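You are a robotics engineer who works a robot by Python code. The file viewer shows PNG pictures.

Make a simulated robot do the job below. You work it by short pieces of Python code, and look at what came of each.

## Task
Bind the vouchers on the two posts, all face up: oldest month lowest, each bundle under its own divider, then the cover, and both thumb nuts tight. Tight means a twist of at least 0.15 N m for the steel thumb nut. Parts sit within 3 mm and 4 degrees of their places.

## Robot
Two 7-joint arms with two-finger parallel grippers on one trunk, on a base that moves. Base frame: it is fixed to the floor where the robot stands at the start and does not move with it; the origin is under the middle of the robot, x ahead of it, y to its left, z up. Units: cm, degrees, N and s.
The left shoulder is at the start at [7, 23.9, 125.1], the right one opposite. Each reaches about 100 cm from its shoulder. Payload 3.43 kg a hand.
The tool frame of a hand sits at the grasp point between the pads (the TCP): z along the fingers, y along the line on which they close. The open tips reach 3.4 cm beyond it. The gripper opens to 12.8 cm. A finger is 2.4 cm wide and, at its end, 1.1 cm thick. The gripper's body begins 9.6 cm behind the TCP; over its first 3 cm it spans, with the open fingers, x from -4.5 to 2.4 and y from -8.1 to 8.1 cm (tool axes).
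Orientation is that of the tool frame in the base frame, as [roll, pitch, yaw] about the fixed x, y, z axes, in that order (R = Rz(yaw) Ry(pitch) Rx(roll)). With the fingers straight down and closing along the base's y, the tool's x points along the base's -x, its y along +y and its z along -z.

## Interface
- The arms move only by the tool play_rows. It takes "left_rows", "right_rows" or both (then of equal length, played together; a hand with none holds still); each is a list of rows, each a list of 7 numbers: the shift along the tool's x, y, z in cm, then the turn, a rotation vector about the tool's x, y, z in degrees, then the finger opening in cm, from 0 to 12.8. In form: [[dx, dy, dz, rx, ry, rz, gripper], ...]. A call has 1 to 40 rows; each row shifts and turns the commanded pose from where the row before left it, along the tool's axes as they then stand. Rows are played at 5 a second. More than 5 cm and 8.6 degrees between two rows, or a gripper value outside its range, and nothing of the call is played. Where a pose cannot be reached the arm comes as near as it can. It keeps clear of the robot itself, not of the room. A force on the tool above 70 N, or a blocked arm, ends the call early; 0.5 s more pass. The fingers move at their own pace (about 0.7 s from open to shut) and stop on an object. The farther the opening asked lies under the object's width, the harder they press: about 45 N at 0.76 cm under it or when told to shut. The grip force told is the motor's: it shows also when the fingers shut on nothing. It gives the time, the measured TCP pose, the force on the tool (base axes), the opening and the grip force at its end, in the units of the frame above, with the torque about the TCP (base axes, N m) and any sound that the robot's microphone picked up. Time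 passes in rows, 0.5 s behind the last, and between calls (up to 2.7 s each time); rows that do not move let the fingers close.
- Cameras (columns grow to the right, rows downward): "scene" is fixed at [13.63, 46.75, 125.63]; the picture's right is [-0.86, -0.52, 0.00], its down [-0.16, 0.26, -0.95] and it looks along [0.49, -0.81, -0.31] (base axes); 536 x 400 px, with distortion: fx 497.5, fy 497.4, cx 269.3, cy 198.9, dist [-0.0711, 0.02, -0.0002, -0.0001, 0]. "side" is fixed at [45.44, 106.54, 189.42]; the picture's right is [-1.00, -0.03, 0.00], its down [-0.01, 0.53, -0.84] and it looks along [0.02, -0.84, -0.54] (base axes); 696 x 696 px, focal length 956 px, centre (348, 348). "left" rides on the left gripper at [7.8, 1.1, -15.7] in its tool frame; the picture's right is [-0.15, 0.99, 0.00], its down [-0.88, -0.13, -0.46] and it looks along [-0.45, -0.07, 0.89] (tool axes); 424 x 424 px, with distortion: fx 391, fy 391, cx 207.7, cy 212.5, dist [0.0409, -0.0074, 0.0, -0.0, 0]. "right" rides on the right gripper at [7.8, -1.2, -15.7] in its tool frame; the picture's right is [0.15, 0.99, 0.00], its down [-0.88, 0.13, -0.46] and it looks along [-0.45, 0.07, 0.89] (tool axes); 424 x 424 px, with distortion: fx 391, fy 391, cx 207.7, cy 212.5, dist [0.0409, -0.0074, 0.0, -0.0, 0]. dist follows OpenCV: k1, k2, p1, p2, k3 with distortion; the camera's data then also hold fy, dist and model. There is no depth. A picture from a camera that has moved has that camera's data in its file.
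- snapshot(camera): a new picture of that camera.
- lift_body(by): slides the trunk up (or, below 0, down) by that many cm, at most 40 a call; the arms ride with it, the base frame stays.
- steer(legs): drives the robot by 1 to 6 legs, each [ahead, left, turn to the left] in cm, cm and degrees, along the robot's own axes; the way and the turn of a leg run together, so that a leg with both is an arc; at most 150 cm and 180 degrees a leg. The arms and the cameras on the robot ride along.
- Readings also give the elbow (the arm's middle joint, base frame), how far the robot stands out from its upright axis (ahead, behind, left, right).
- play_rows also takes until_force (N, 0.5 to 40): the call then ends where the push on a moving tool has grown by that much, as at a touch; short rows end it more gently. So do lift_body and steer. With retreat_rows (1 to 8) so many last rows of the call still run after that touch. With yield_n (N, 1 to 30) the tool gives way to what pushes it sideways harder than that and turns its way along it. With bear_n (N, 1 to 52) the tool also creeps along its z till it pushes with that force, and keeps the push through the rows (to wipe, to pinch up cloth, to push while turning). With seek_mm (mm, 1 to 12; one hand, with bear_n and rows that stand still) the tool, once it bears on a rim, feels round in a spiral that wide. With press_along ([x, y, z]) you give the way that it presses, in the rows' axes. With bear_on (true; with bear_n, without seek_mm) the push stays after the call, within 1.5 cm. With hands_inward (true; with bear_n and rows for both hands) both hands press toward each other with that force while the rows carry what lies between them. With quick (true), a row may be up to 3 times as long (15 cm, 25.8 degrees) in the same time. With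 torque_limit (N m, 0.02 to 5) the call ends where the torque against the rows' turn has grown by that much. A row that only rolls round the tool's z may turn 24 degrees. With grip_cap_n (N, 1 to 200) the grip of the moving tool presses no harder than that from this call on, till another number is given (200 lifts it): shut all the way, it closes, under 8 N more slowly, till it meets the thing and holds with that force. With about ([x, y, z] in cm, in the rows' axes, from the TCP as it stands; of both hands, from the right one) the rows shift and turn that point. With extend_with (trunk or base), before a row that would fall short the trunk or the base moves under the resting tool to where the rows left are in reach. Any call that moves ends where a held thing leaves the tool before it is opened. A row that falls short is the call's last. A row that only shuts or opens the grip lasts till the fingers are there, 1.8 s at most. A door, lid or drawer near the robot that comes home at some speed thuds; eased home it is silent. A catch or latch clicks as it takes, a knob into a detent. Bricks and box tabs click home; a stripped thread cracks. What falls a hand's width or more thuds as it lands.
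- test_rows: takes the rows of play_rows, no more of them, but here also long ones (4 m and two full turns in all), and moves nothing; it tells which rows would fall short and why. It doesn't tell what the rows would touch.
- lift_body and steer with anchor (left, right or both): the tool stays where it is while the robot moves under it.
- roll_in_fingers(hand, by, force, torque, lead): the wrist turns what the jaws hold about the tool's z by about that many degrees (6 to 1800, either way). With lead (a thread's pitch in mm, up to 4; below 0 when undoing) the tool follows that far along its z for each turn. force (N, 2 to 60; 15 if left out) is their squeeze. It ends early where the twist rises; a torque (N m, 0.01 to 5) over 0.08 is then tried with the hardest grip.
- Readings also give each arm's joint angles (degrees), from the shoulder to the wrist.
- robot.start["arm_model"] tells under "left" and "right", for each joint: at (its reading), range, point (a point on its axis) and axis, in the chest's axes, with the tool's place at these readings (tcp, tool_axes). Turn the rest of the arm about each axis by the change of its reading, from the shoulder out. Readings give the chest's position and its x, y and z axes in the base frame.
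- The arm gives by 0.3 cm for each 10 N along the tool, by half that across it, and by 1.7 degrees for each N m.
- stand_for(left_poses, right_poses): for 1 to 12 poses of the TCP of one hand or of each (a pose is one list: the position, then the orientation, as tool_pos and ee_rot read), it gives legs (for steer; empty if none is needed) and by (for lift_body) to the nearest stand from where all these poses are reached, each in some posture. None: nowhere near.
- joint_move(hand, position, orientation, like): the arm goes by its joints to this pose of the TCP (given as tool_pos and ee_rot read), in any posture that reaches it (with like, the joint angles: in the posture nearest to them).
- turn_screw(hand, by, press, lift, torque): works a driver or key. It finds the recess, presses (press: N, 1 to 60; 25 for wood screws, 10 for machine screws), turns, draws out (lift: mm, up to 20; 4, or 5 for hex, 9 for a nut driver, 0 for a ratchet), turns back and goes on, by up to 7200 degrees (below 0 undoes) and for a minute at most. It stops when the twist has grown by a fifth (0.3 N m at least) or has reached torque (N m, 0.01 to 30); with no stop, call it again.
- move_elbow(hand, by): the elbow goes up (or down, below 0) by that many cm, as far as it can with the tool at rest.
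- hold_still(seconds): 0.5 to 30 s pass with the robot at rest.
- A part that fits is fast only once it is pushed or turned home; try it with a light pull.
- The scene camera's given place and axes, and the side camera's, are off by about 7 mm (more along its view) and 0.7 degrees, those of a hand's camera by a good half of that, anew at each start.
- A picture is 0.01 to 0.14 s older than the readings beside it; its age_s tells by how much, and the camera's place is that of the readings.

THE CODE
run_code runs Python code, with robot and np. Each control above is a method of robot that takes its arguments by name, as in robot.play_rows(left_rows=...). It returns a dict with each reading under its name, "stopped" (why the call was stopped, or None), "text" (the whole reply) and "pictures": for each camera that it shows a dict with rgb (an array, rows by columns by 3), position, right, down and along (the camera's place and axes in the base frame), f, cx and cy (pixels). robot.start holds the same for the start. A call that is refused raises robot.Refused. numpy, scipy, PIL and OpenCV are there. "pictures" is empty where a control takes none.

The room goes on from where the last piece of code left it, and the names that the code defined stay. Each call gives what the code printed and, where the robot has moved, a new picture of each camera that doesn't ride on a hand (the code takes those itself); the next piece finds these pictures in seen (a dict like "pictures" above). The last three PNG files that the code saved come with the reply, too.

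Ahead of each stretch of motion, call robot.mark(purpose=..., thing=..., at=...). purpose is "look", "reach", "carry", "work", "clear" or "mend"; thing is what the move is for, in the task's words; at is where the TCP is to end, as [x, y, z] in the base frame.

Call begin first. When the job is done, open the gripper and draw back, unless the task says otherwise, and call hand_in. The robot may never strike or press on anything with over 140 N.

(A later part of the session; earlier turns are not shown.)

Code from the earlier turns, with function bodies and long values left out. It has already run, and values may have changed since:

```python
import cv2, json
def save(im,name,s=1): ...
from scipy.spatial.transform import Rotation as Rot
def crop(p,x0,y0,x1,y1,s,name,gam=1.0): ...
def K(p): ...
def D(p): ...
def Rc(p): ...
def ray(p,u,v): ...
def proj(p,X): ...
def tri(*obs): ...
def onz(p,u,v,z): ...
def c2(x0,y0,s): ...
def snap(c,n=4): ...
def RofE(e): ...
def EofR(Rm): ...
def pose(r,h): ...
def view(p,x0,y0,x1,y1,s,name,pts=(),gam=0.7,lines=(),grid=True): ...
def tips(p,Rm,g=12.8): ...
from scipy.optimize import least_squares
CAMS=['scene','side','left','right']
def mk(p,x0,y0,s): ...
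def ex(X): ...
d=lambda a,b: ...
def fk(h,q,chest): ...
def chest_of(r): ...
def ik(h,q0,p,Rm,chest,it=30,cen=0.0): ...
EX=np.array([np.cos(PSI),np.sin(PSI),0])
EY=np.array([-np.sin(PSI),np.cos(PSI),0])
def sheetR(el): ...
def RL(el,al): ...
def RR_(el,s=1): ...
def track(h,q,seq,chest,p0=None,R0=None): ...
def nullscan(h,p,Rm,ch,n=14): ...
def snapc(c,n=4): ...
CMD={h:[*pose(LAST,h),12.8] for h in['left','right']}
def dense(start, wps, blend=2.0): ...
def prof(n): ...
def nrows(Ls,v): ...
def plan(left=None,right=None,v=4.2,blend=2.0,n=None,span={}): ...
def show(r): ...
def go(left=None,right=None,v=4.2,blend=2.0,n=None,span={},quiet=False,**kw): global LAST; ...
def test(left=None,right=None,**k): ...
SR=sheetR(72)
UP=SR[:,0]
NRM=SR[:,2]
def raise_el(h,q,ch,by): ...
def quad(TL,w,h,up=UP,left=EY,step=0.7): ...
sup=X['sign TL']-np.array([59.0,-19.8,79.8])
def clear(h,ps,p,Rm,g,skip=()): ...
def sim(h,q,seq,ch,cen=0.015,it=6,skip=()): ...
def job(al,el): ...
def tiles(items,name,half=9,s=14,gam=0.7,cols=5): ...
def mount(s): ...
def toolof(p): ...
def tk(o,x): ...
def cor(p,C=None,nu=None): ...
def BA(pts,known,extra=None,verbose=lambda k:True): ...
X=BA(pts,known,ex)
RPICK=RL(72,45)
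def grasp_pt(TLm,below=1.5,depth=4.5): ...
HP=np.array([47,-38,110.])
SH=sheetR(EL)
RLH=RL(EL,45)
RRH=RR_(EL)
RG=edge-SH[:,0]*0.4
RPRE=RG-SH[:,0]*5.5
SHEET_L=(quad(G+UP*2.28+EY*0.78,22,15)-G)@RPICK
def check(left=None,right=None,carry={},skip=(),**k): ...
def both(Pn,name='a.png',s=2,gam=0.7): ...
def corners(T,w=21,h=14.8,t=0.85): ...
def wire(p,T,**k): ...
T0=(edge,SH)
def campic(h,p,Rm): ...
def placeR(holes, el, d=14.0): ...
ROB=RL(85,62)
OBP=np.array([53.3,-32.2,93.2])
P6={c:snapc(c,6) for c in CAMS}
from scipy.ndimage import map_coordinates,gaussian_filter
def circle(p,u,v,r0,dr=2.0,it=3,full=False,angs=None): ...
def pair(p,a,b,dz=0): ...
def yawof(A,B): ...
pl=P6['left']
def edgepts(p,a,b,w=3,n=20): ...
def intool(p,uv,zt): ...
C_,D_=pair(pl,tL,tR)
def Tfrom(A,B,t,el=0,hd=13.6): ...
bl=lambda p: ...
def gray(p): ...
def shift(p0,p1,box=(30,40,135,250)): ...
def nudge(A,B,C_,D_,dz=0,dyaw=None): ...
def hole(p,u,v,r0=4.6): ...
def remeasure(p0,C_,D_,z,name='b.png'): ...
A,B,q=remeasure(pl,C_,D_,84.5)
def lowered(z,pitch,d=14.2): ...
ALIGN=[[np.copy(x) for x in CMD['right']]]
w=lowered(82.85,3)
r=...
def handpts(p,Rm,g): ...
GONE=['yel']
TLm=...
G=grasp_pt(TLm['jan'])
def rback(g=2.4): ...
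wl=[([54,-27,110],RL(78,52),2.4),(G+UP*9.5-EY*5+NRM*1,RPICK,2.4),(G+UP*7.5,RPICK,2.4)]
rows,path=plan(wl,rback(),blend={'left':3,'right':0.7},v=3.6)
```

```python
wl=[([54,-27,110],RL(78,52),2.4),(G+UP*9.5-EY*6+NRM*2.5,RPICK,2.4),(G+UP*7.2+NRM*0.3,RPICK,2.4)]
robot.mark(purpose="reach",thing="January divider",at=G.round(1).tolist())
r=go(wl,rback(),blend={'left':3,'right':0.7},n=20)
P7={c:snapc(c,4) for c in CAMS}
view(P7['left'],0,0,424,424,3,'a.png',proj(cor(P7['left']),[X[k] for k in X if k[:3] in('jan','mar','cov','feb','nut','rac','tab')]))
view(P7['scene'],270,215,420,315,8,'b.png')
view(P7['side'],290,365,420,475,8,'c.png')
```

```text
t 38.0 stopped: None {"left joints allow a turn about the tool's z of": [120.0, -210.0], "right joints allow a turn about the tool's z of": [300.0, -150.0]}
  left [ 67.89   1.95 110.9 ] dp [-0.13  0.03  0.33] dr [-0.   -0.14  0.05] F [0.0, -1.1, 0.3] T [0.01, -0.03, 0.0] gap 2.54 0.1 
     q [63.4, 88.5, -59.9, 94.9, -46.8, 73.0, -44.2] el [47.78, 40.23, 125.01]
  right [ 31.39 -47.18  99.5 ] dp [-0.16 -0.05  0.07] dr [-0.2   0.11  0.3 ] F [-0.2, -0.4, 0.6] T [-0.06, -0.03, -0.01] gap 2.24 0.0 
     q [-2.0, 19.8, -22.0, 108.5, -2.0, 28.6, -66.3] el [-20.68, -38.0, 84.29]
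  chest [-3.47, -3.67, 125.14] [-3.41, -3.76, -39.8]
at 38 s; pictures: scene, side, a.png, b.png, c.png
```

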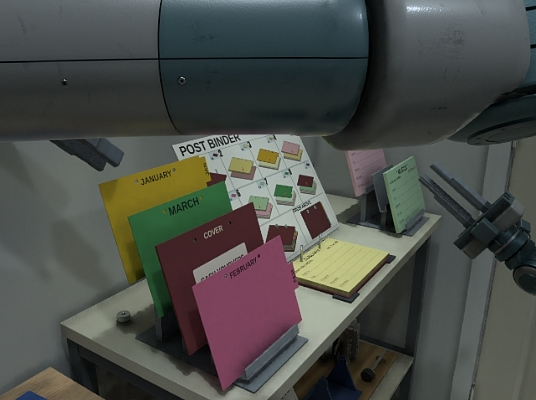

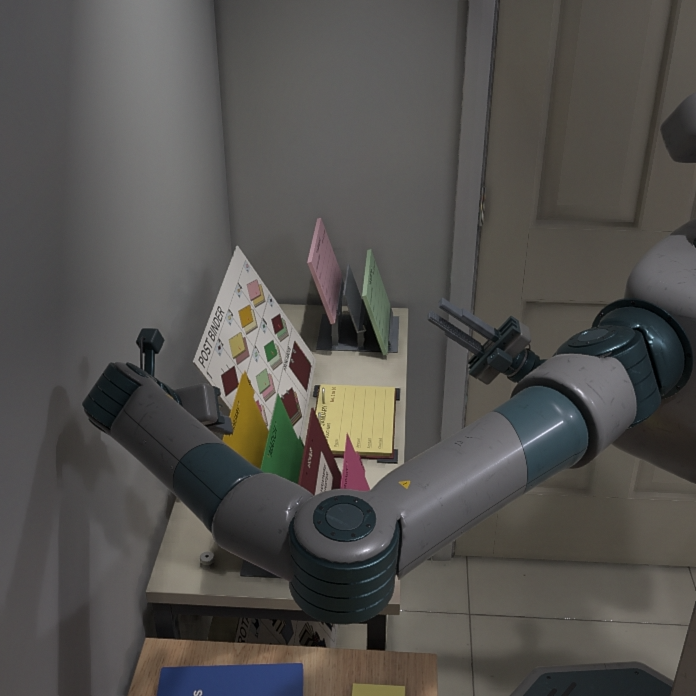

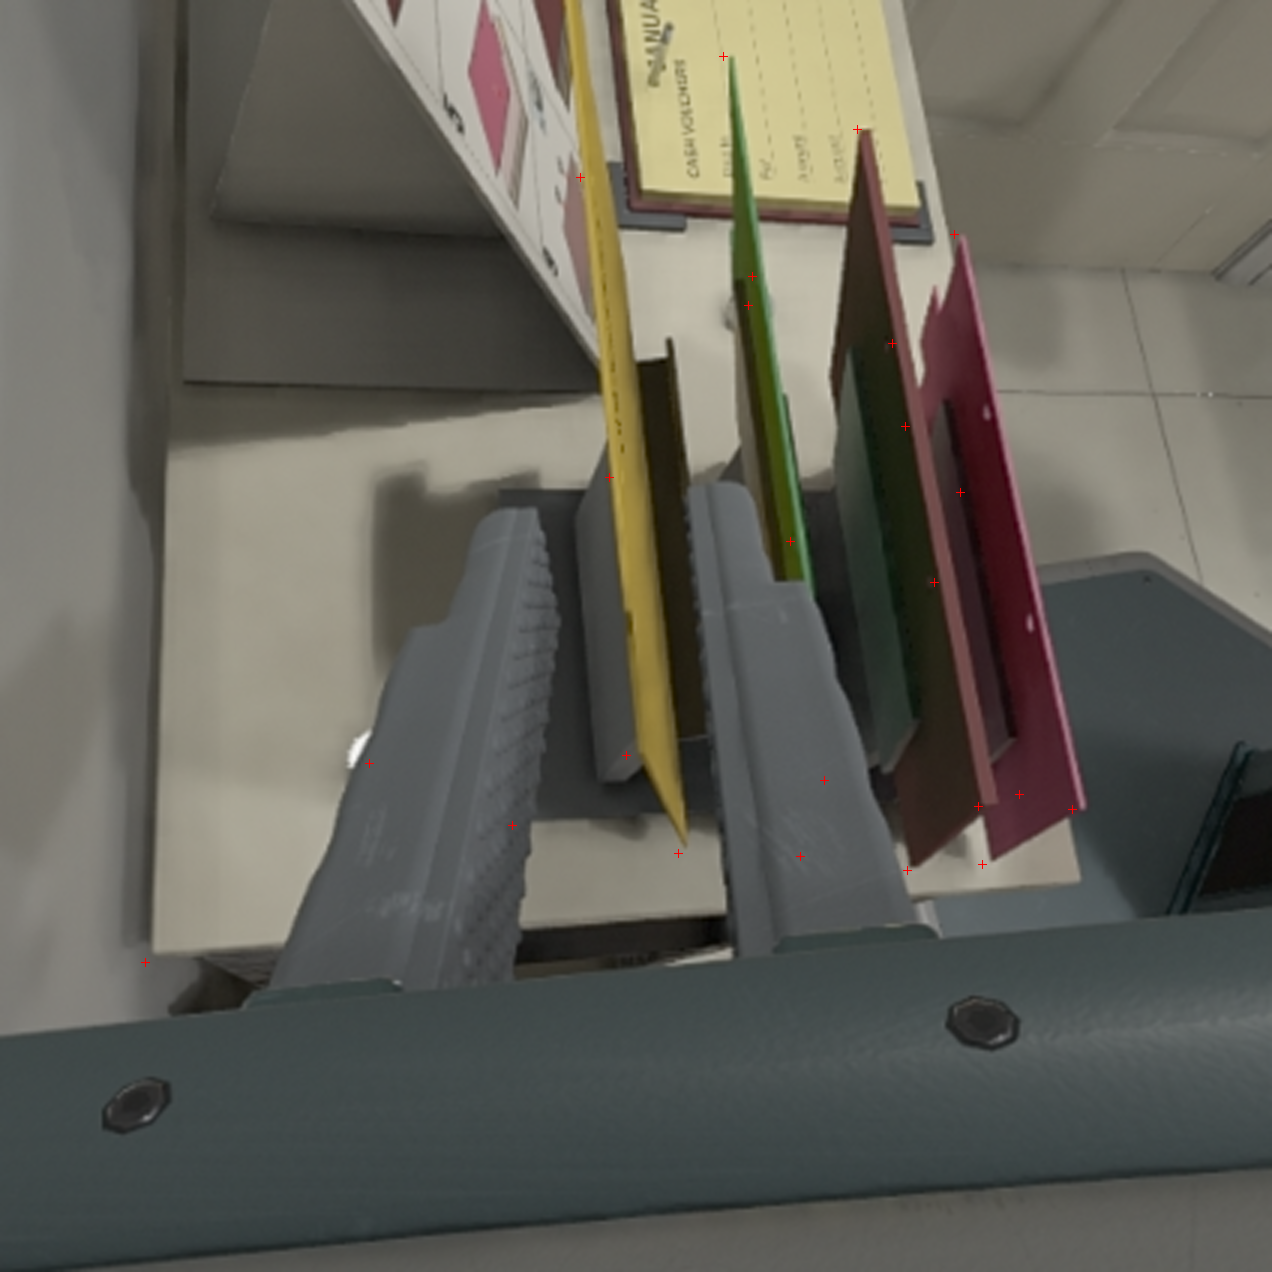

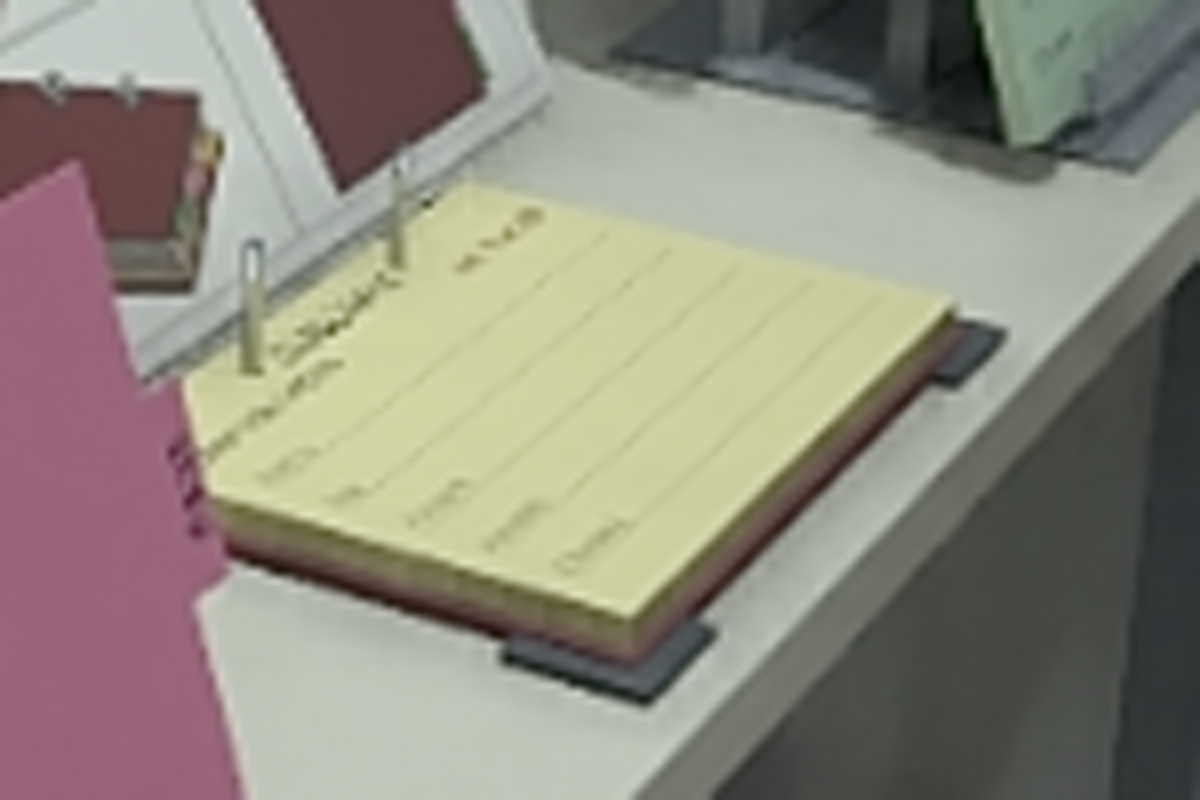

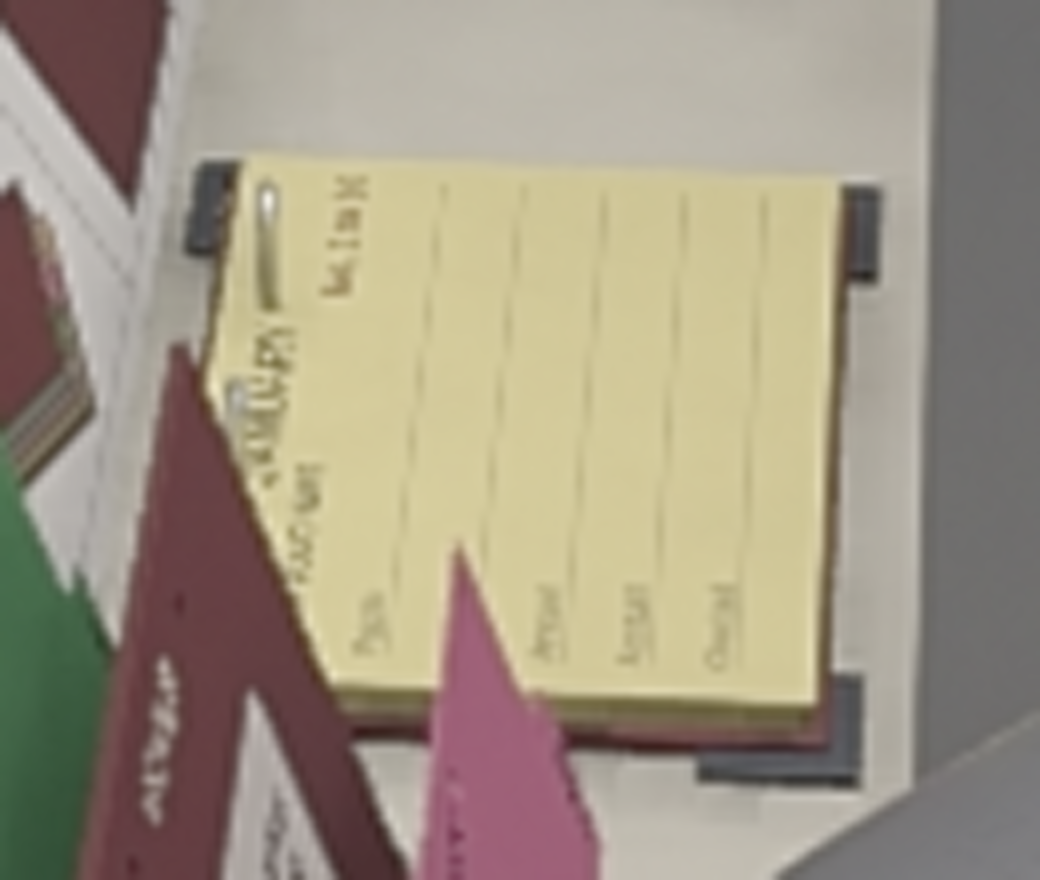

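```python
def seenat(p,uv,Xe):
    # where the point lies in commanded coordinates of that hand (depth from the expected point)
    o,d_=ray(cor(p),*uv);Y=o+d_*((np.array(Xe)-o)@d_);pr,Rr=toolof(p);c=CMD[p['cam']];return c[0]+c[1]@(Rr.T@(Y-pr))
f3=c2(0,0,3)
for uv,Xe in[(f3(641,757),TLm['jan']),(f3(688,848),TLm['jan']-UP*14.8),(f3(591,177),TLm['jan']-EY*13.5)]: print((seenat(P7['left'],uv,Xe)-Xe)@SR)
view(P7['left'],195,230,245,290,16,'a.png',[f3(641,757),f3(688,848)])
```

```text
[-0.16 -0.05  0.12]
[-0.14 -0.12  0.22]
[-0.19 -0.07  0.32]
at 38 s; pictures: a.png
```

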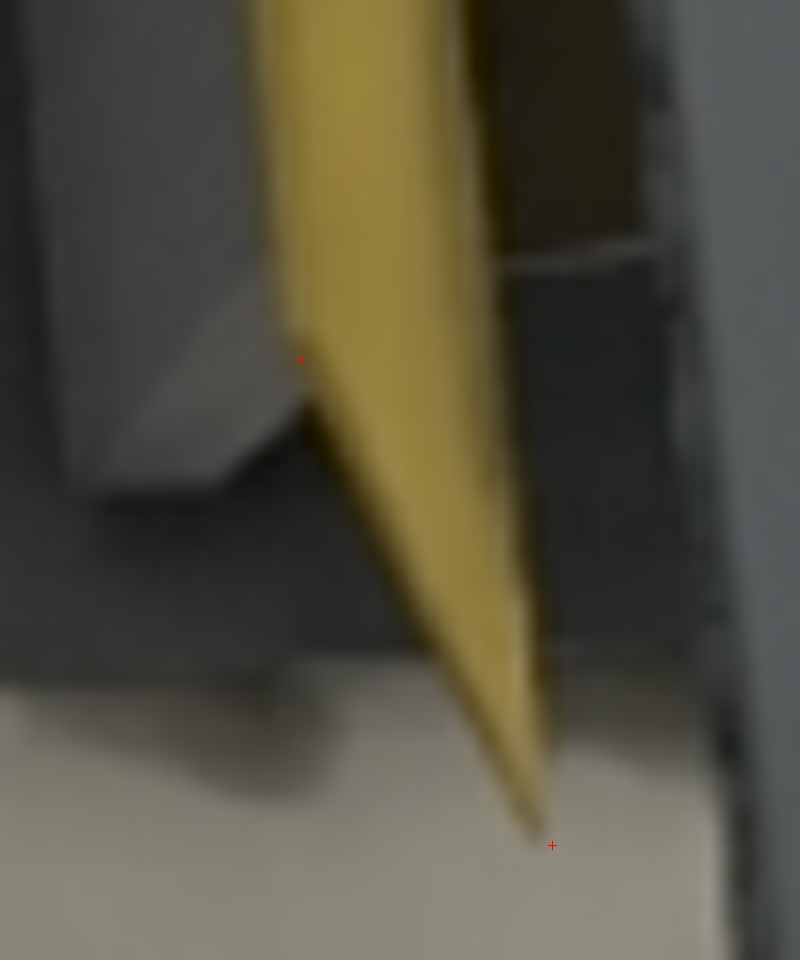

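```python
o,d_=ray(cor(P7['left']),*f3(1016,738));Y=o+d_*((TLm['feb']+NRM*0.15-o)@NRM)/(d_@NRM);s_=(Y-TLm['feb'])@SR;print('rest corner',s_)
assert s_[0]<-4.8 and s_[1]<-3
G=G+NRM*0.2-UP*0.1
r=go(left=[(G,RPICK,2.2)],v=2.6)
r=go(left=[(G,RPICK,0)],n=2)
GONE=['yel','jan']
wl=[(G+UP*2.5+NRM*0.6,RPICK,0),(G+UP*7-EY*3+NRM*2.2,RPICK,0),(G+UP*11.5-EY*9+NRM*3.0,RL(70,45),0),([56,-24,115],RL(45,45),0),(HP,RLH,0)]
check(wl,carry={'left':SHEET_L},skip=GONE,blend=1.5,v=3.6)
```

```text
rest corner [-5.73 -3.51  0.15]
t 39.4 stopped: None {"left joints allow a turn about the tool's z of": [120.0, -220.0]}
  left [ 65.72   1.9  103.6 ] dp [-0.14 -0.1  -0.  ] dr [-0.04  0.    0.01] F [-0.2, -0.5, 0.7] T [0.01, 0.0, -0.01] gap 2.26 0.0 
     q [56.3, 90.2, -64.9, 99.2, -44.9, 62.5, -51.1] el [46.7, 41.22, 124.76]
  right [ 31.4  -47.18  99.5 ] dp [-0.15 -0.05  0.07] dr [-0.2   0.11  0.3 ] F [0.0, -1.1, 0.0] T [0.0, 0.02, -0.03] gap 2.24 0.1 
     q [-2.0, 19.8, -22.1, 108.5, -2.0, 28.6, -66.3] el [-20.68, -38.0, 84.29]
  chest [-3.47, -3.67, 125.14] [-3.41, -3.76, -39.8]
t 40.5 stopped: None {'left_mean force': [0.09, -0.04, 0.15], 'right_mean force': [-0.06, -0.01, -0.06], "left joints allow a turn about the tool's z of": [120.0, -220.0]}
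  left [ 65.71   1.9  103.62] dp [-0.15 -0.1   0.02] dr [ 0.05 -0.35  0.05] F [0.0, 0.4, 1.4] T [-0.03, 0.02, -0.05] gap 0.05 44.8 
     q [56.3, 90.3, -64.8, 99.4, -45.3, 62.4, -50.9] el [46.7, 41.22, 124.76]
  right [ 31.4  -47.17  99.5 ] dp [-0.15 -0.04  0.07] dr [-0.2   0.11  0.3 ] F [0.7, -0.6, 1.3] T [0.03, 0.01, 0.01] gap 2.24 0.1 
     q [-2.0, 19.7, -22.1, 108.5, -2.0, 28.6, -66.3] el [-20.68, -38.0, 84.29]
  chest [-3.48, -3.66, 125.14] [-3.41, -3.76, -39.8]
left 18 rows q [ 68.  43. -66.  99. -56.  53.  10.] err 0.000 j6 53 74 elbow [ 59.  11. 114.] [((0.4, 0), 'rack3/sheet'), ((0.9, 5), 'mar/sheet'), ((1.6, 0), 'rack3/finger'), ((2.3, 3), 'rack2/sheet'), ((2.7, 1), 'mar/finger')]
every row is in reach
at 40 s; pictures: scene, side
```

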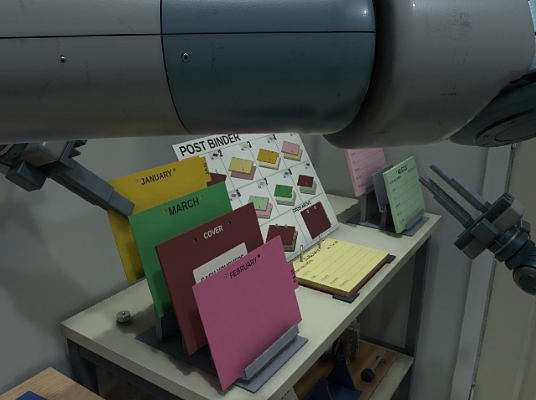

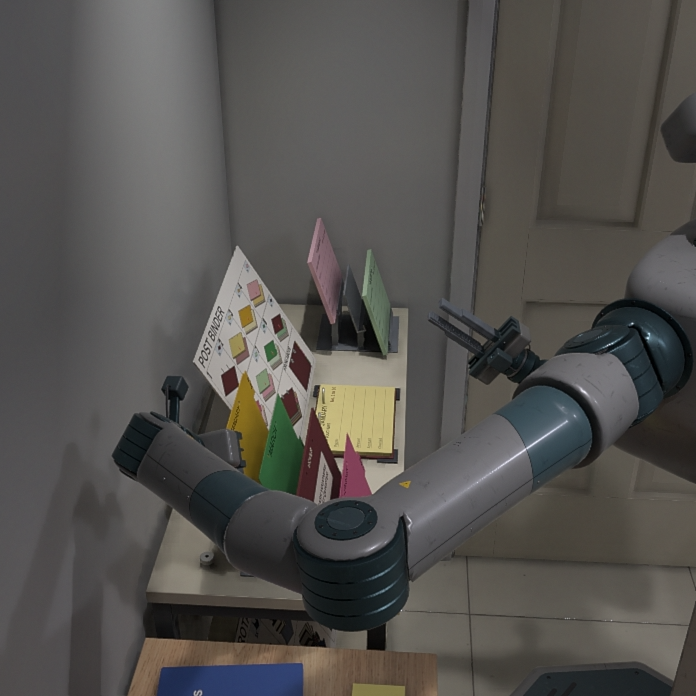

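```python
wl=[(G+UP*2.5+NRM*0.5,RPICK,0),(G+UP*7-EY*1+NRM*1.5,RPICK,0),(G+UP*13.5-EY*7+NRM*2.2,RL(71,45),0),([57,-24,116],RL(45,45),0),(HP,RLH,0)]
check(wl,[tuple(CMD['right'])],carry={'left':SHEET_L},skip=GONE+['rack3'],blend=1.5,v=3.6)
```

```text
left 19 rows q [ 68.  43. -65.  99. -56.  53.  10.] err 0.000 j6 53 78 elbow [ 58.  11. 114.] [((2.2, 4), 'mar/sheet'), ((2.7, 1), 'mar/finger'), ((2.7, 6), 'wall/arm'), ((2.8, 3), 'rack2/sheet'), ((3.8, 6), 'wall/body')]
right 19 rows q [ -1.  19. -22. 107.  -2.  29. -66.] err 0.000 j6 29 29 elbow [-20. -38.  84.] [((18.9, 0), 'grn/finger'), ((21.7, 0), 'grn/body'), ((25.2, 0), 'grn/arm'), ((25.3, 19), 'pink/finger'), ((29.1, 19), 'sign/finger')]
between hands [38.  37.8 37.6 37.  36.  34.8 33.1 29.5 25.9 22.4 19.2 16.3 13.8 11.6
  9.4  7.3  5.3  4.1  3.4  3.3]
every row is in reach
at 40 s; pictures: scene, side
```

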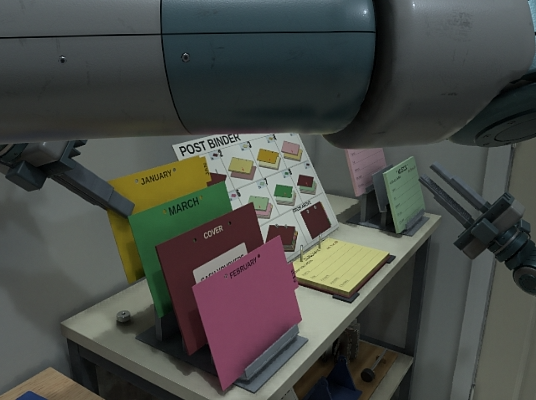

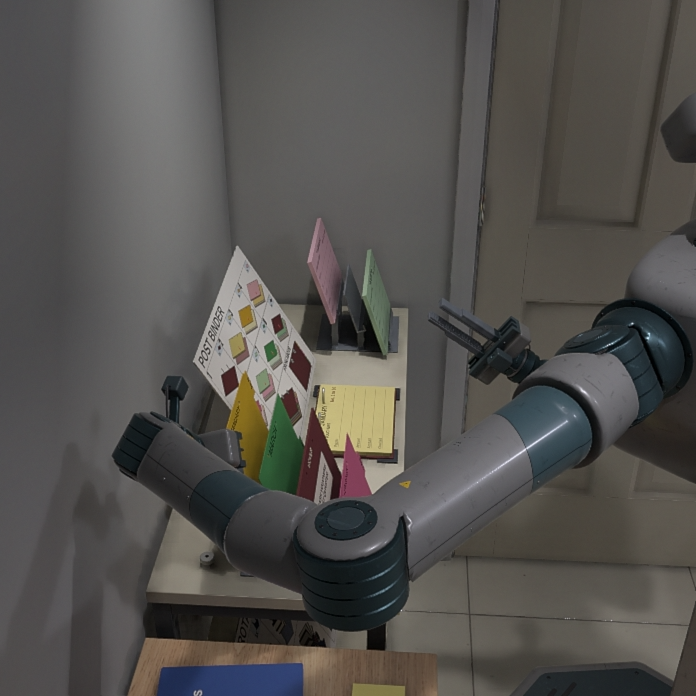

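```python
robot.mark(purpose="carry",thing="January divider",at=HP.tolist())
r=go(wl,blend=1.5,v=3.4)
def lookhand(t,h=14.8,w=21,T=None):
    Pn={c:snapc(c,3) for c in['side','right']};T=T or T0
    a=view(Pn['side'],330,215,470,370,6,None,lines=wire(Pn['side'],T,t=t,h=h,w=w))
    pr,Rr=toolof(Pn['right']);c=CMD['right'];Tt=(pr+Rr@(c[1].T@(T[0]-c[0])),Rr@c[1].T@T[1])
    b=view(Pn['right'],130,0,300,310,3,None,lines=wire(Pn['right'],Tt,t=t,h=h,w=w));b2=view(Pn['right'],130,0,300,310,3,None)
    save(np.hstack([a,b,b2]),'a.png');return Pn
Pn=lookhand(0.08)
```

```text
t 45.6 stopped: None {"left joints allow a turn about the tool's z of": [190.0, -230.0]}
  left [ 46.78 -38.05 110.15] dp [-0.22 -0.05  0.15] dr [ 0.03 -0.16  0.04] F [0.1, -0.1, -0.8] T [0.06, 0.0, -0.02] gap 0.05 44.0 
     q [70.6, 44.6, -69.2, 100.6, -54.2, 50.6, 9.7] el [58.88, 11.66, 115.37]
  right [ 31.36 -47.22  99.49] dp [-0.19 -0.09  0.06] dr [-0.2   0.11  0.3 ] F [0.7, -0.3, -0.2] T [0.04, -0.02, 0.0] gap 2.24 0.1 
     q [-2.1, 19.8, -22.1, 108.7, -2.0, 28.5, -66.4] el [-20.68, -38.0, 84.29]
  chest [-3.32, -3.92, 125.06] [-3.41, -3.76, -39.8]
at 46 s; pictures: scene, side, a.png
```

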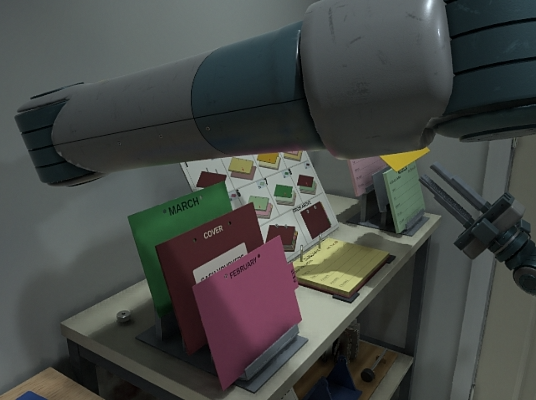

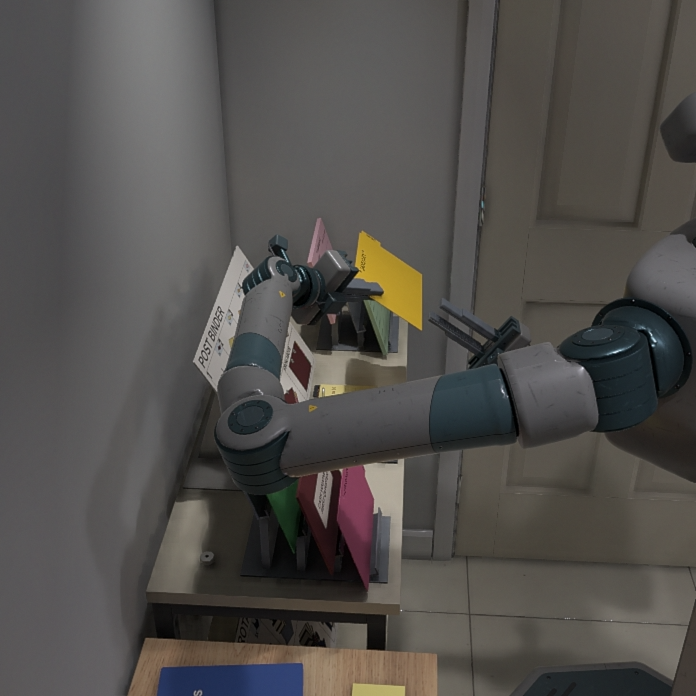

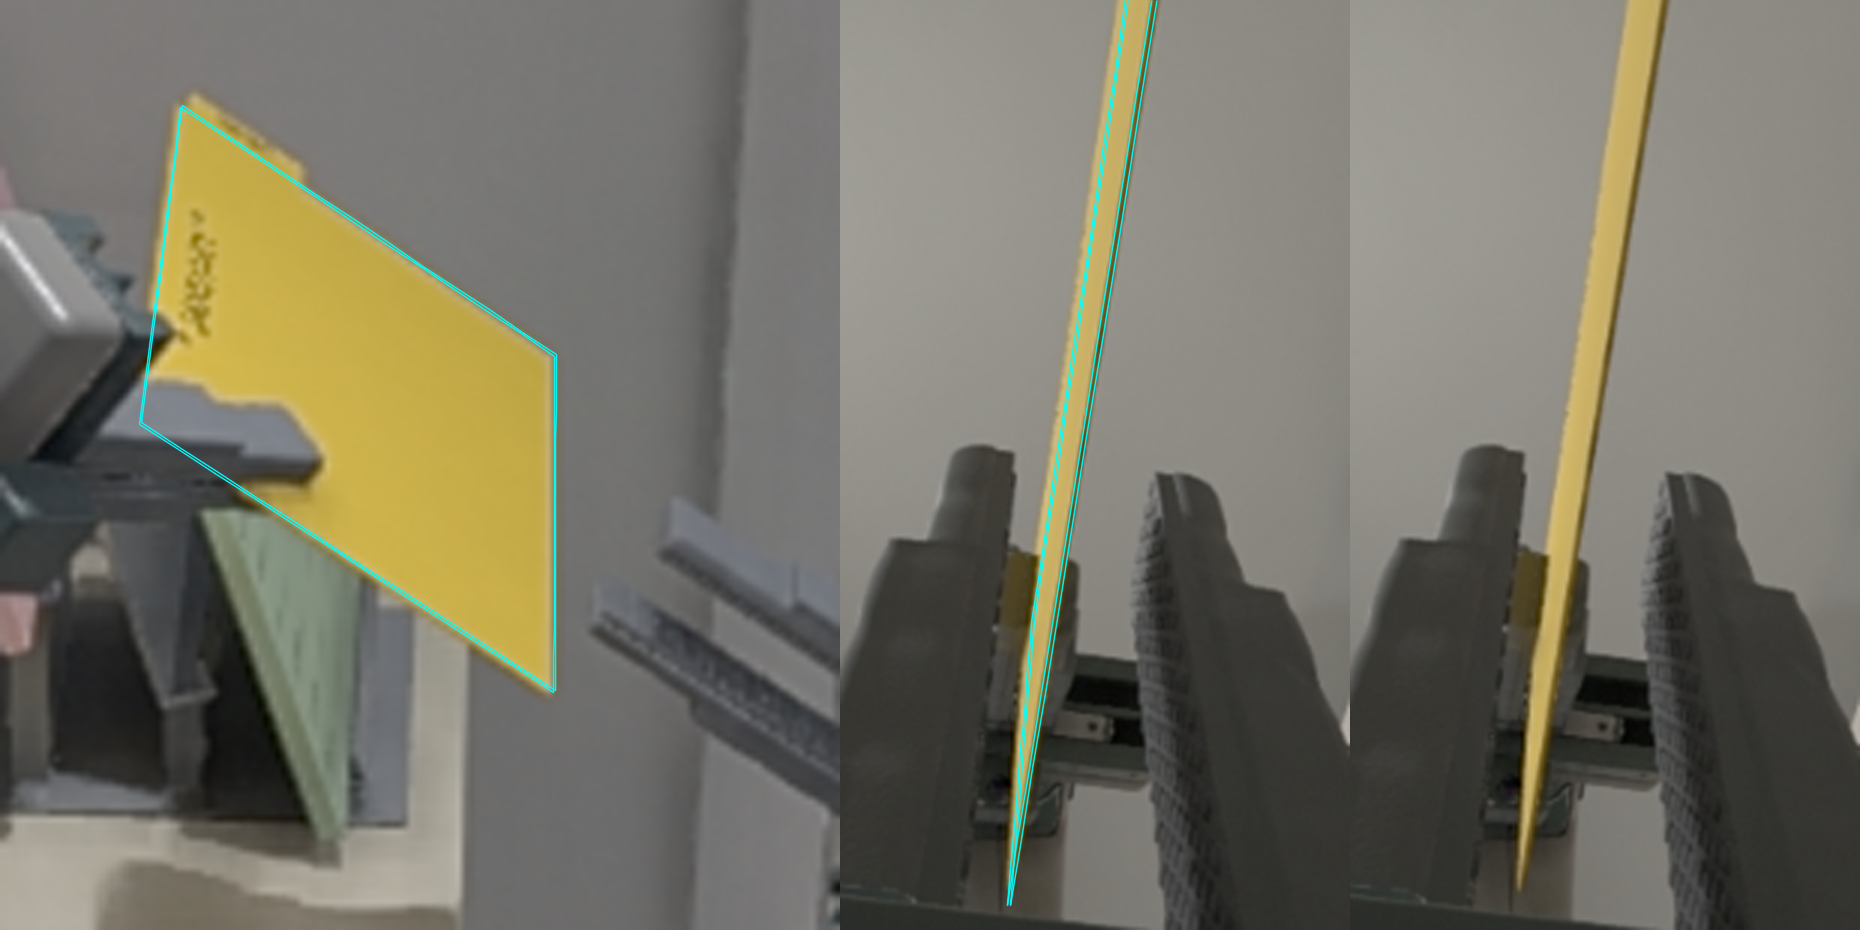

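```python
def handover(thing,t,dn=-0.12,du=0.0,dl=0.0):
    g=RG+SH@np.array([du,dl,dn])
    robot.mark(purpose="reach",thing=thing,at=g.round(1).tolist())
    r=go(right=[(g,RRH,t+1.4)],v=2.2,quiet=True);assert not r['stopped']
    r=go(right=[(g,RRH,0)],n=1);assert not r['stopped'] and r['right_gripper_force']>30 and r['right_finger_gap']>t-0.25
    robot.mark(purpose="clear",thing=thing,at=(HP-RLH[:,2]*8).round(1).tolist())
    r=go(left=[(HP,RLH,2.4)],n=1);assert not r['stopped']
def tohover(thing,p,Rm):
    wl=[(HP-RLH[:,2]*8,RLH,2.4),(OBP+[-1,0,17],RL(70,56),2.4),(OBP,ROB,2.4)]
    wr=[(p+[-1.5,-1,6],RR_(5),0),(p,Rm,0)]
    robot.mark(purpose="carry",thing=thing,at=p.round(1).tolist())
    return go(wl,wr,blend=1.2,span={'right':(0.25,0.95)},n=20)
print(ALIGN[0][0],np.degrees(Rot.from_matrix(ALIGN[0][1]@RR_(0).T).as_rotvec()))
handover("January divider",0.06,du=0.1)
pa=ALIGN[0][0].copy();pa[2]=85.8
r=tohover("January divider",pa-EX*1.8,ALIGN[0][1])
REF=pl;TIPL,TIPR=C_.copy(),D_.copy()
sn=np.cross(sup,EY);sn/=np.linalg.norm(sn)
def register(p1):
    # pose of a new left picture in the frame of the reference picture, from the sign
    q0=cor(REF);hp=lambda p:(lambda g:(cv2.GaussianBlur(g,(0,0),0.8)-cv2.GaussianBlur(g,(0,0),3)))(np.log(gray(p)+10))
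    a,b=hp(REF),hp(p1);res=cv2.matchTemplate(b[0:300,0:180],a[50:240,35:130],cv2.TM_CCOEFF_NORMED);iy,ix=np.unravel_index(res.argmax(),res.shape);s0=np.array([ix-35,iy-50])
    Xs=[];U=[]
    for u,v in[(70,62),(60,94),(92,85),(112,122),(52,137),(46,168),(95,222),(110,170),(42,258),(58,280),(22,150),(100,44),(24,92),(90,298),(115,246)]:
        hw=11;W=np.array([[1,0,u-hw+s0[0]],[0,1,v-hw+s0[1]]],np.float32)
        try: cc,W=cv2.findTransformECC(a[v-hw:v+hw+1,u-hw:u+hw+1].copy(),b,W,cv2.MOTION_TRANSLATION,(3,60,1e-5),None,1)
        except Exception: continue
        if cc<0.8: continue
        o,d_=ray(q0,u,v);Xs.append(o+d_*((X['sign TL']-o)@sn)/(d_@sn));U.append(W[:,2]+hw)
    u,v,hw=345,238,26
    try:
        W=np.array([[1,0,u-hw+s0[0]],[0,1,v-2+s0[1]]],np.float32);cc,W=cv2.findTransformECC(a[v-2:v+10,u-hw:u+hw+1].copy(),b,W,cv2.MOTION_TRANSLATION,(3,60,1e-5),None,1)
        if cc>0.9: Xs.append(onz(q0,u,v,79.9));U.append(W[:,2]+[hw,2])
    except Exception: pass
    Xs=np.array(Xs);U=np.array(U)
    def mkp(x):
        q=dict(p1);q['position']=p1['position']+x[:3];q['right'],q['down'],q['along']=(Rot.from_rotvec(np.radians(x[3:])).as_matrix()@Rc(p1)).T;return q
    s=least_squares(lambda x:np.r_[(proj(cor(mkp(x)),Xs)-U).ravel()/0.15,x/0.2],np.zeros(6),loss='soft_l1')
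    print('register',len(U),s.x,'res %.2f'%(np.median(abs(s.fun[:-6]))*.15));return mkp(s.x)
def measure(off=0.0,z=85.6,name='b.png',guess=None):
    q=register(snapc('left',6));tp=proj(cor(q),[TIPL,TIPR])
    g=proj(cor(q),np.array([[*TIPL[:2],z],[*TIPR[:2],z]])-EX*off) if guess is None else guess
    h=[hole(q,*uv) for uv in g];A,B=pair(q,h[0],h[1])
    print(np.array(h).round(2).tolist());print('hole - tip  L',A-TIPL,' R',B-TIPR,'yaw',round(yawof(A,B)-yawof(TIPL,TIPR),2))
    a=view(q,120,0,230,190,6,None,list(tp)+[x[:2] for x in h]);b=view(q,0,0,424,380,3,None);save(np.hstack([a,b]),name);return A,B,q
A,B,q=measure(1.8)
```

```text
[ 40.83 -40.65  84.25] [ 0.   -0.    0.05]
t 47.4 stopped: None {'left_mean force': [0.42, 0.12, -0.4], 'right_mean force': [-0.47, -0.25, 0.46], "right joints allow a turn about the tool's z of": [300.0, -150.0]}
  left [ 46.82 -38.01 110.14] dp [-0.18 -0.01  0.14] dr [ 0.03 -0.16  0.24] F [1.0, -0.1, -1.0] T [0.04, 0.0, 0.06] gap 0.05 45.4 
     q [70.6, 44.6, -69.2, 100.6, -54.1, 50.6, 9.7] el [58.95, 11.85, 115.5]
  right [ 35.96 -47.33 102.64] dp [-0.24 -0.02  0.09] dr [-0.1  0.   0.4] F [-0.3, -0.7, 0.2] T [0.03, -0.13, 0.03] gap 0.03 42.6 
     q [4.1, 17.0, -24.1, 108.1, -2.8, 22.6, -65.6] el [-16.15, -39.07, 84.04]
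  chest [-3.29, -3.93, 125.06] [-3.41, -3.76, -39.8]
t 48.0 stopped: None {'left_mean force': [0.35, 0.18, -0.3], 'right_mean force': [-0.28, -0.14, 0.26], "left joints allow a turn about the tool's z of": [190.0, -230.0]}
  left [ 46.82 -38.01 110.15] dp [-0.18 -0.01  0.15] dr [0.08 0.11 0.06] F [-0.1, 0.2, 0.0] T [0.01, -0.02, 0.01] gap 2.43 0.0 
     q [70.6, 44.6, -69.2, 100.6, -54.1, 50.6, 9.7] el [58.93, 11.84, 115.24]
  right [ 35.98 -47.33 102.63] dp [-0.22 -0.02  0.08] dr [-0.09  0.3   0.2 ] F [0.2, 0.3, -0.1] T [0.03, 0.02, -0.03] gap 0.03 42.8 
     q [4.1, 17.0, -24.1, 108.2, -2.9, 22.4, -65.6] el [-16.15, -39.07, 84.04]
  chest [-3.29, -3.93, 125.06] [-3.41, -3.76, -39.8]
t 52.5 stopped: None {"left joints allow a turn about the tool's z of": [180.0, -160.0], "right joints allow a turn about the tool's z of": [200.0, -190.0]}
  left [ 53.27 -32.06  93.18] dp [-0.03  0.14 -0.02] dr [-0.01 -0.23  0.17] F [0.0, 0.2, -0.1] T [-0.04, -0.03, -0.02] gap 2.43 0.1 
     q [75.4, 46.3, -87.1, 108.8, -103.0, 57.6, 11.8] el [59.11, 12.71, 117.29]
  right [ 38.74 -40.63  85.97] dp [-0.29 -0.05  0.17] dr [-0.3  -0.09  0.05] F [-0.7, -0.2, 0.5] T [0.02, 0.0, 0.03] gap 0.03 42.8 
     q [2.2, 20.5, -37.2, 109.3, -7.1, -8.4, -65.6] el [-18.78, -39.58, 84.53]
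  chest [-3.31, -3.92, 125.03] [-3.41, -3.76, -39.8]
register 14 [ 0.14 -0.1   0.17 -0.07  0.12 -0.06] res 0.06
[[193.03, 140.32, 4.48, 0.07], [179.35, 19.12, 4.55, 0.03]]
hole - tip  L [-1.81 -0.29  0.76]  R [-1.85 -0.29  0.76] yaw -0.24
at 52 s; pictures: scene, side, b.png
```

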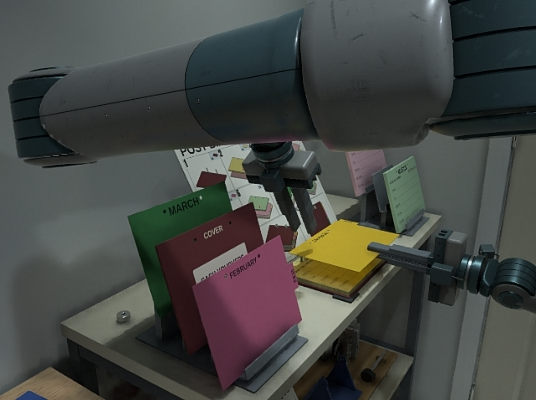

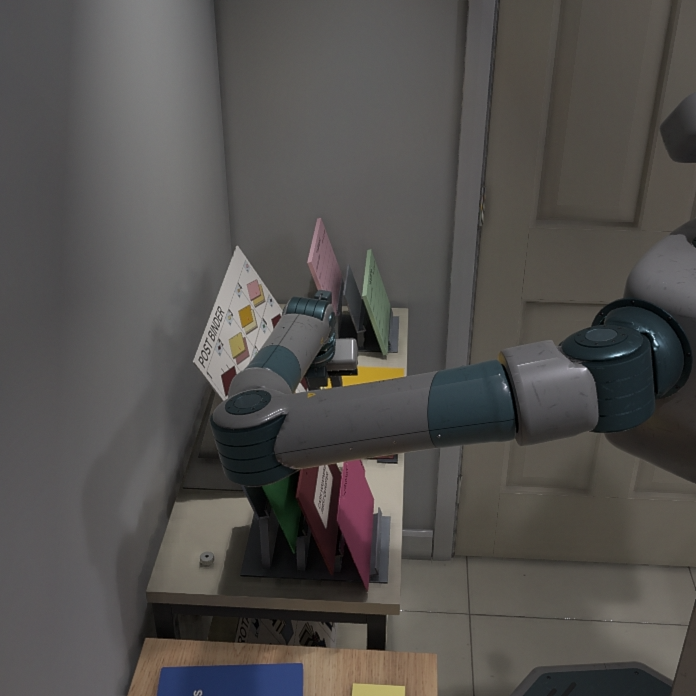

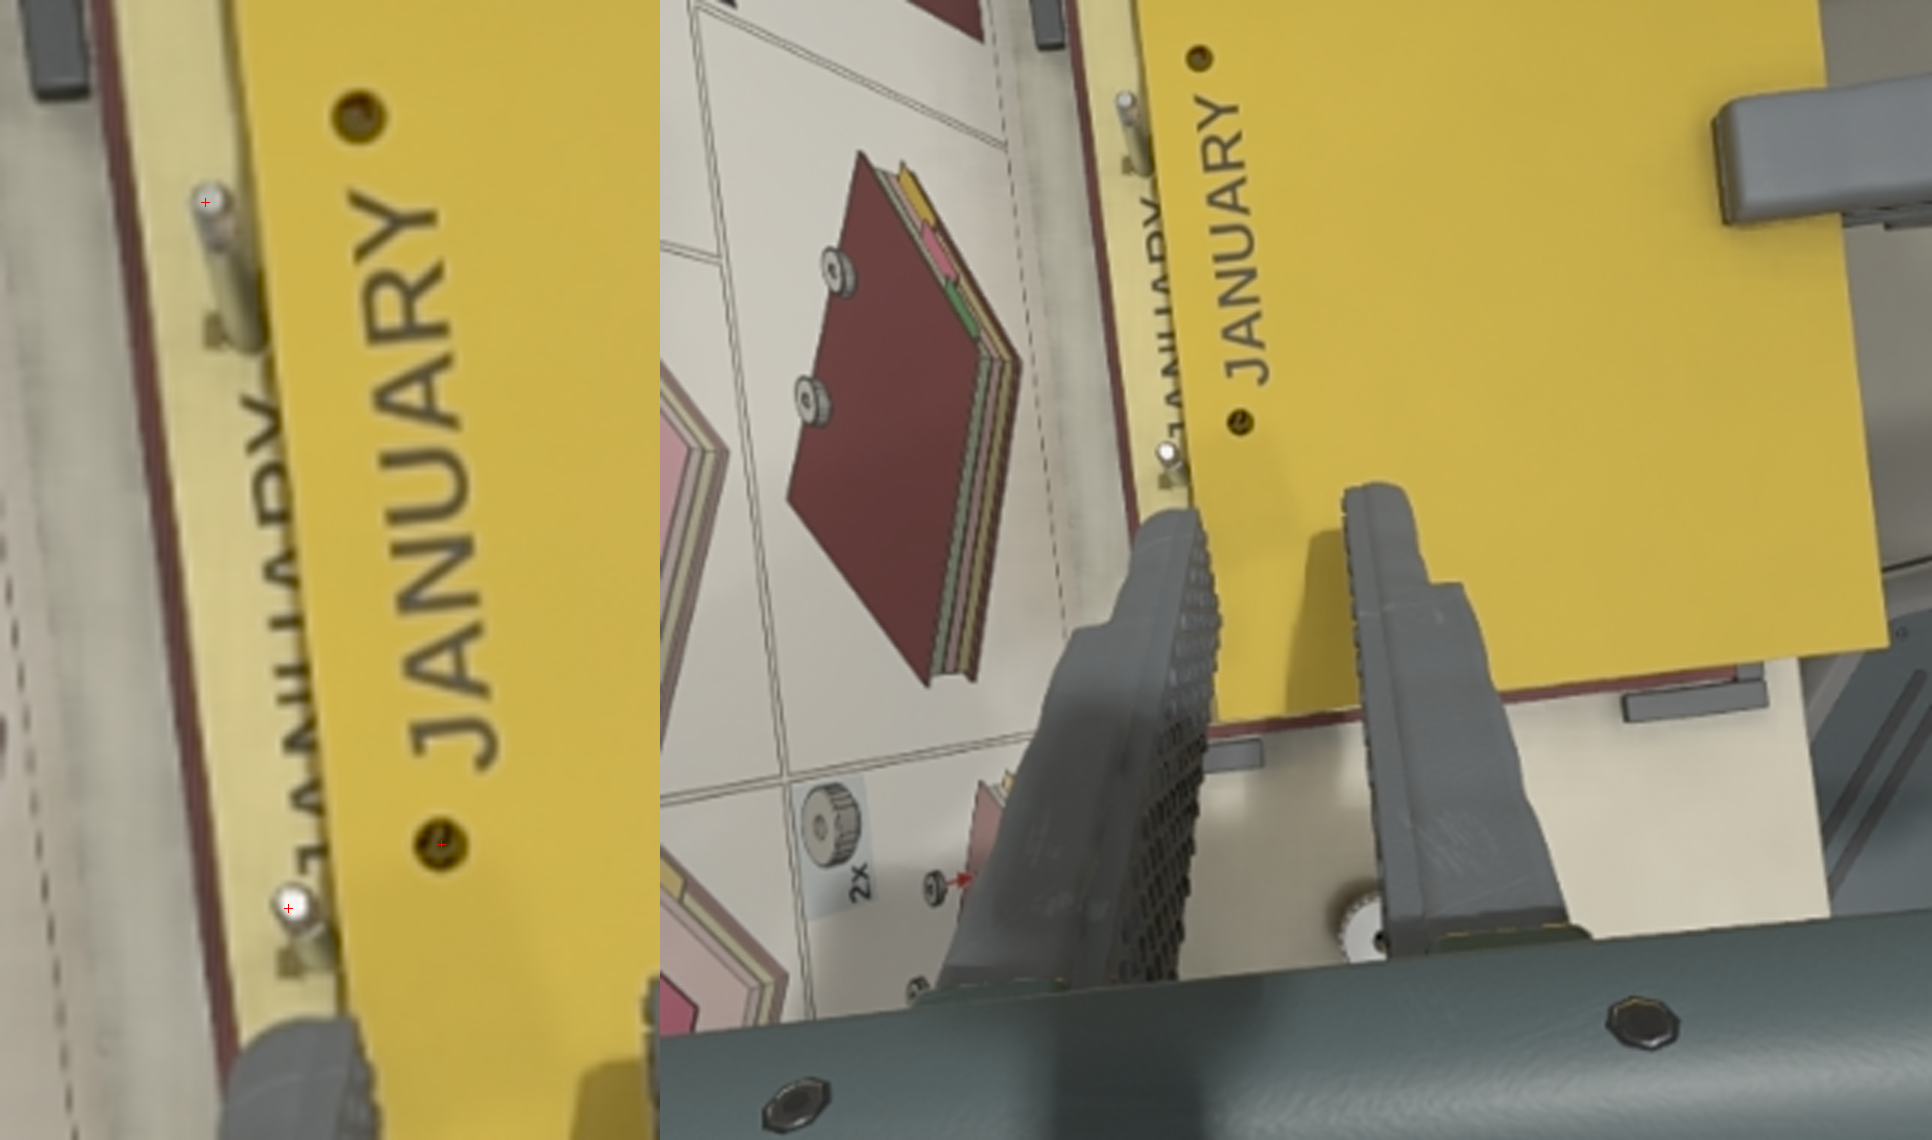

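```python
def newtips(q,show_=True):
    global TIPL,TIPR
    tp=proj(cor(q),[TIPL,TIPR]);out=[];b=np.asarray(q['rgb'],float)[:,:,2]
    for u,v in tp:
        # bright flat of the tip: disc of 2.3 px against the ring round it
        best=None;an=np.linspace(0,2*np.pi,24,endpoint=False)
        for du in np.arange(-2,2.01,.1):
            for dv in np.arange(-2,2.01,.1):
                i_=map_coordinates(b,[v+dv+1.7*np.sin(an),u+du+1.7*np.cos(an)],order=1);o_=map_coordinates(b,[v+dv+3.1*np.sin(an),u+du+3.1*np.cos(an)],order=1)
                sc=(np.sign(i_-o_)*np.sqrt(abs(i_-o_))).mean()
                if best is None or sc>best[0]: best=(sc,u+du,v+dv)
        out.append(best[1:])
    nl,nr=[onz(cor(q),*uv,84.84) for uv in out];print('tips',nl,nr,'moved',nl-TIPL,nr-TIPR,'spacing %.2f'%np.linalg.norm(nl-nr))
    if show_: tiles([('L',(q,*out[0])),('R',(q,*out[1]))],'c.png',9,16,1.0,2)
    TIPL,TIPR=nl,nr
newtips(q)
w=nudge(A,B,TIPL,TIPR,-0.25);w=(w[0]+EX*0.05,w[1],0)
r=go(right=[w],n=4)
A,B,q=measure(0,85.35)
```

```text
tips [ 55.13 -36.75  84.84] [ 54.8  -44.71  84.84] moved [-0.07 -0.03  0.  ] [-0.06 -0.01  0.  ] spacing 7.97
t 53.7 stopped: None {"right joints allow a turn about the tool's z of": [200.0, -220.0]}
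  left [ 53.28 -32.06  93.21] dp [-0.02  0.14  0.01] dr [-0.01 -0.23  0.17] F [0.6, -0.6, -0.3] T [0.02, 0.04, -0.01] gap 2.43 0.1 
     q [75.4, 46.3, -87.1, 108.8, -103.0, 57.6, 11.8] el [59.11, 12.71, 117.29]
  right [ 40.62 -40.45  85.6 ] dp [-0.23 -0.06  0.05] dr [-0.2   0.01  0.04] F [0.2, 0.4, 0.8] T [0.03, 0.02, 0.0] gap 0.03 42.5 
     q [4.4, 19.2, -38.4, 106.9, -7.1, -8.4, -65.5] el [-17.22, -39.38, 84.29]
  chest [-3.3, -3.91, 125.03] [-3.41, -3.76, -39.8]
register 14 [ 0.17 -0.13  0.1  -0.07  0.09 -0.06] res 0.05
[[168.5, 150.85, 4.52, 0.09], [153.91, 31.11, 4.59, 0.05]]
hole - tip  L [0.03 0.1  0.44]  R [0.06 0.07 0.44] yaw 0.17
at 54 s; pictures: scene, side, c.png, b.png
```

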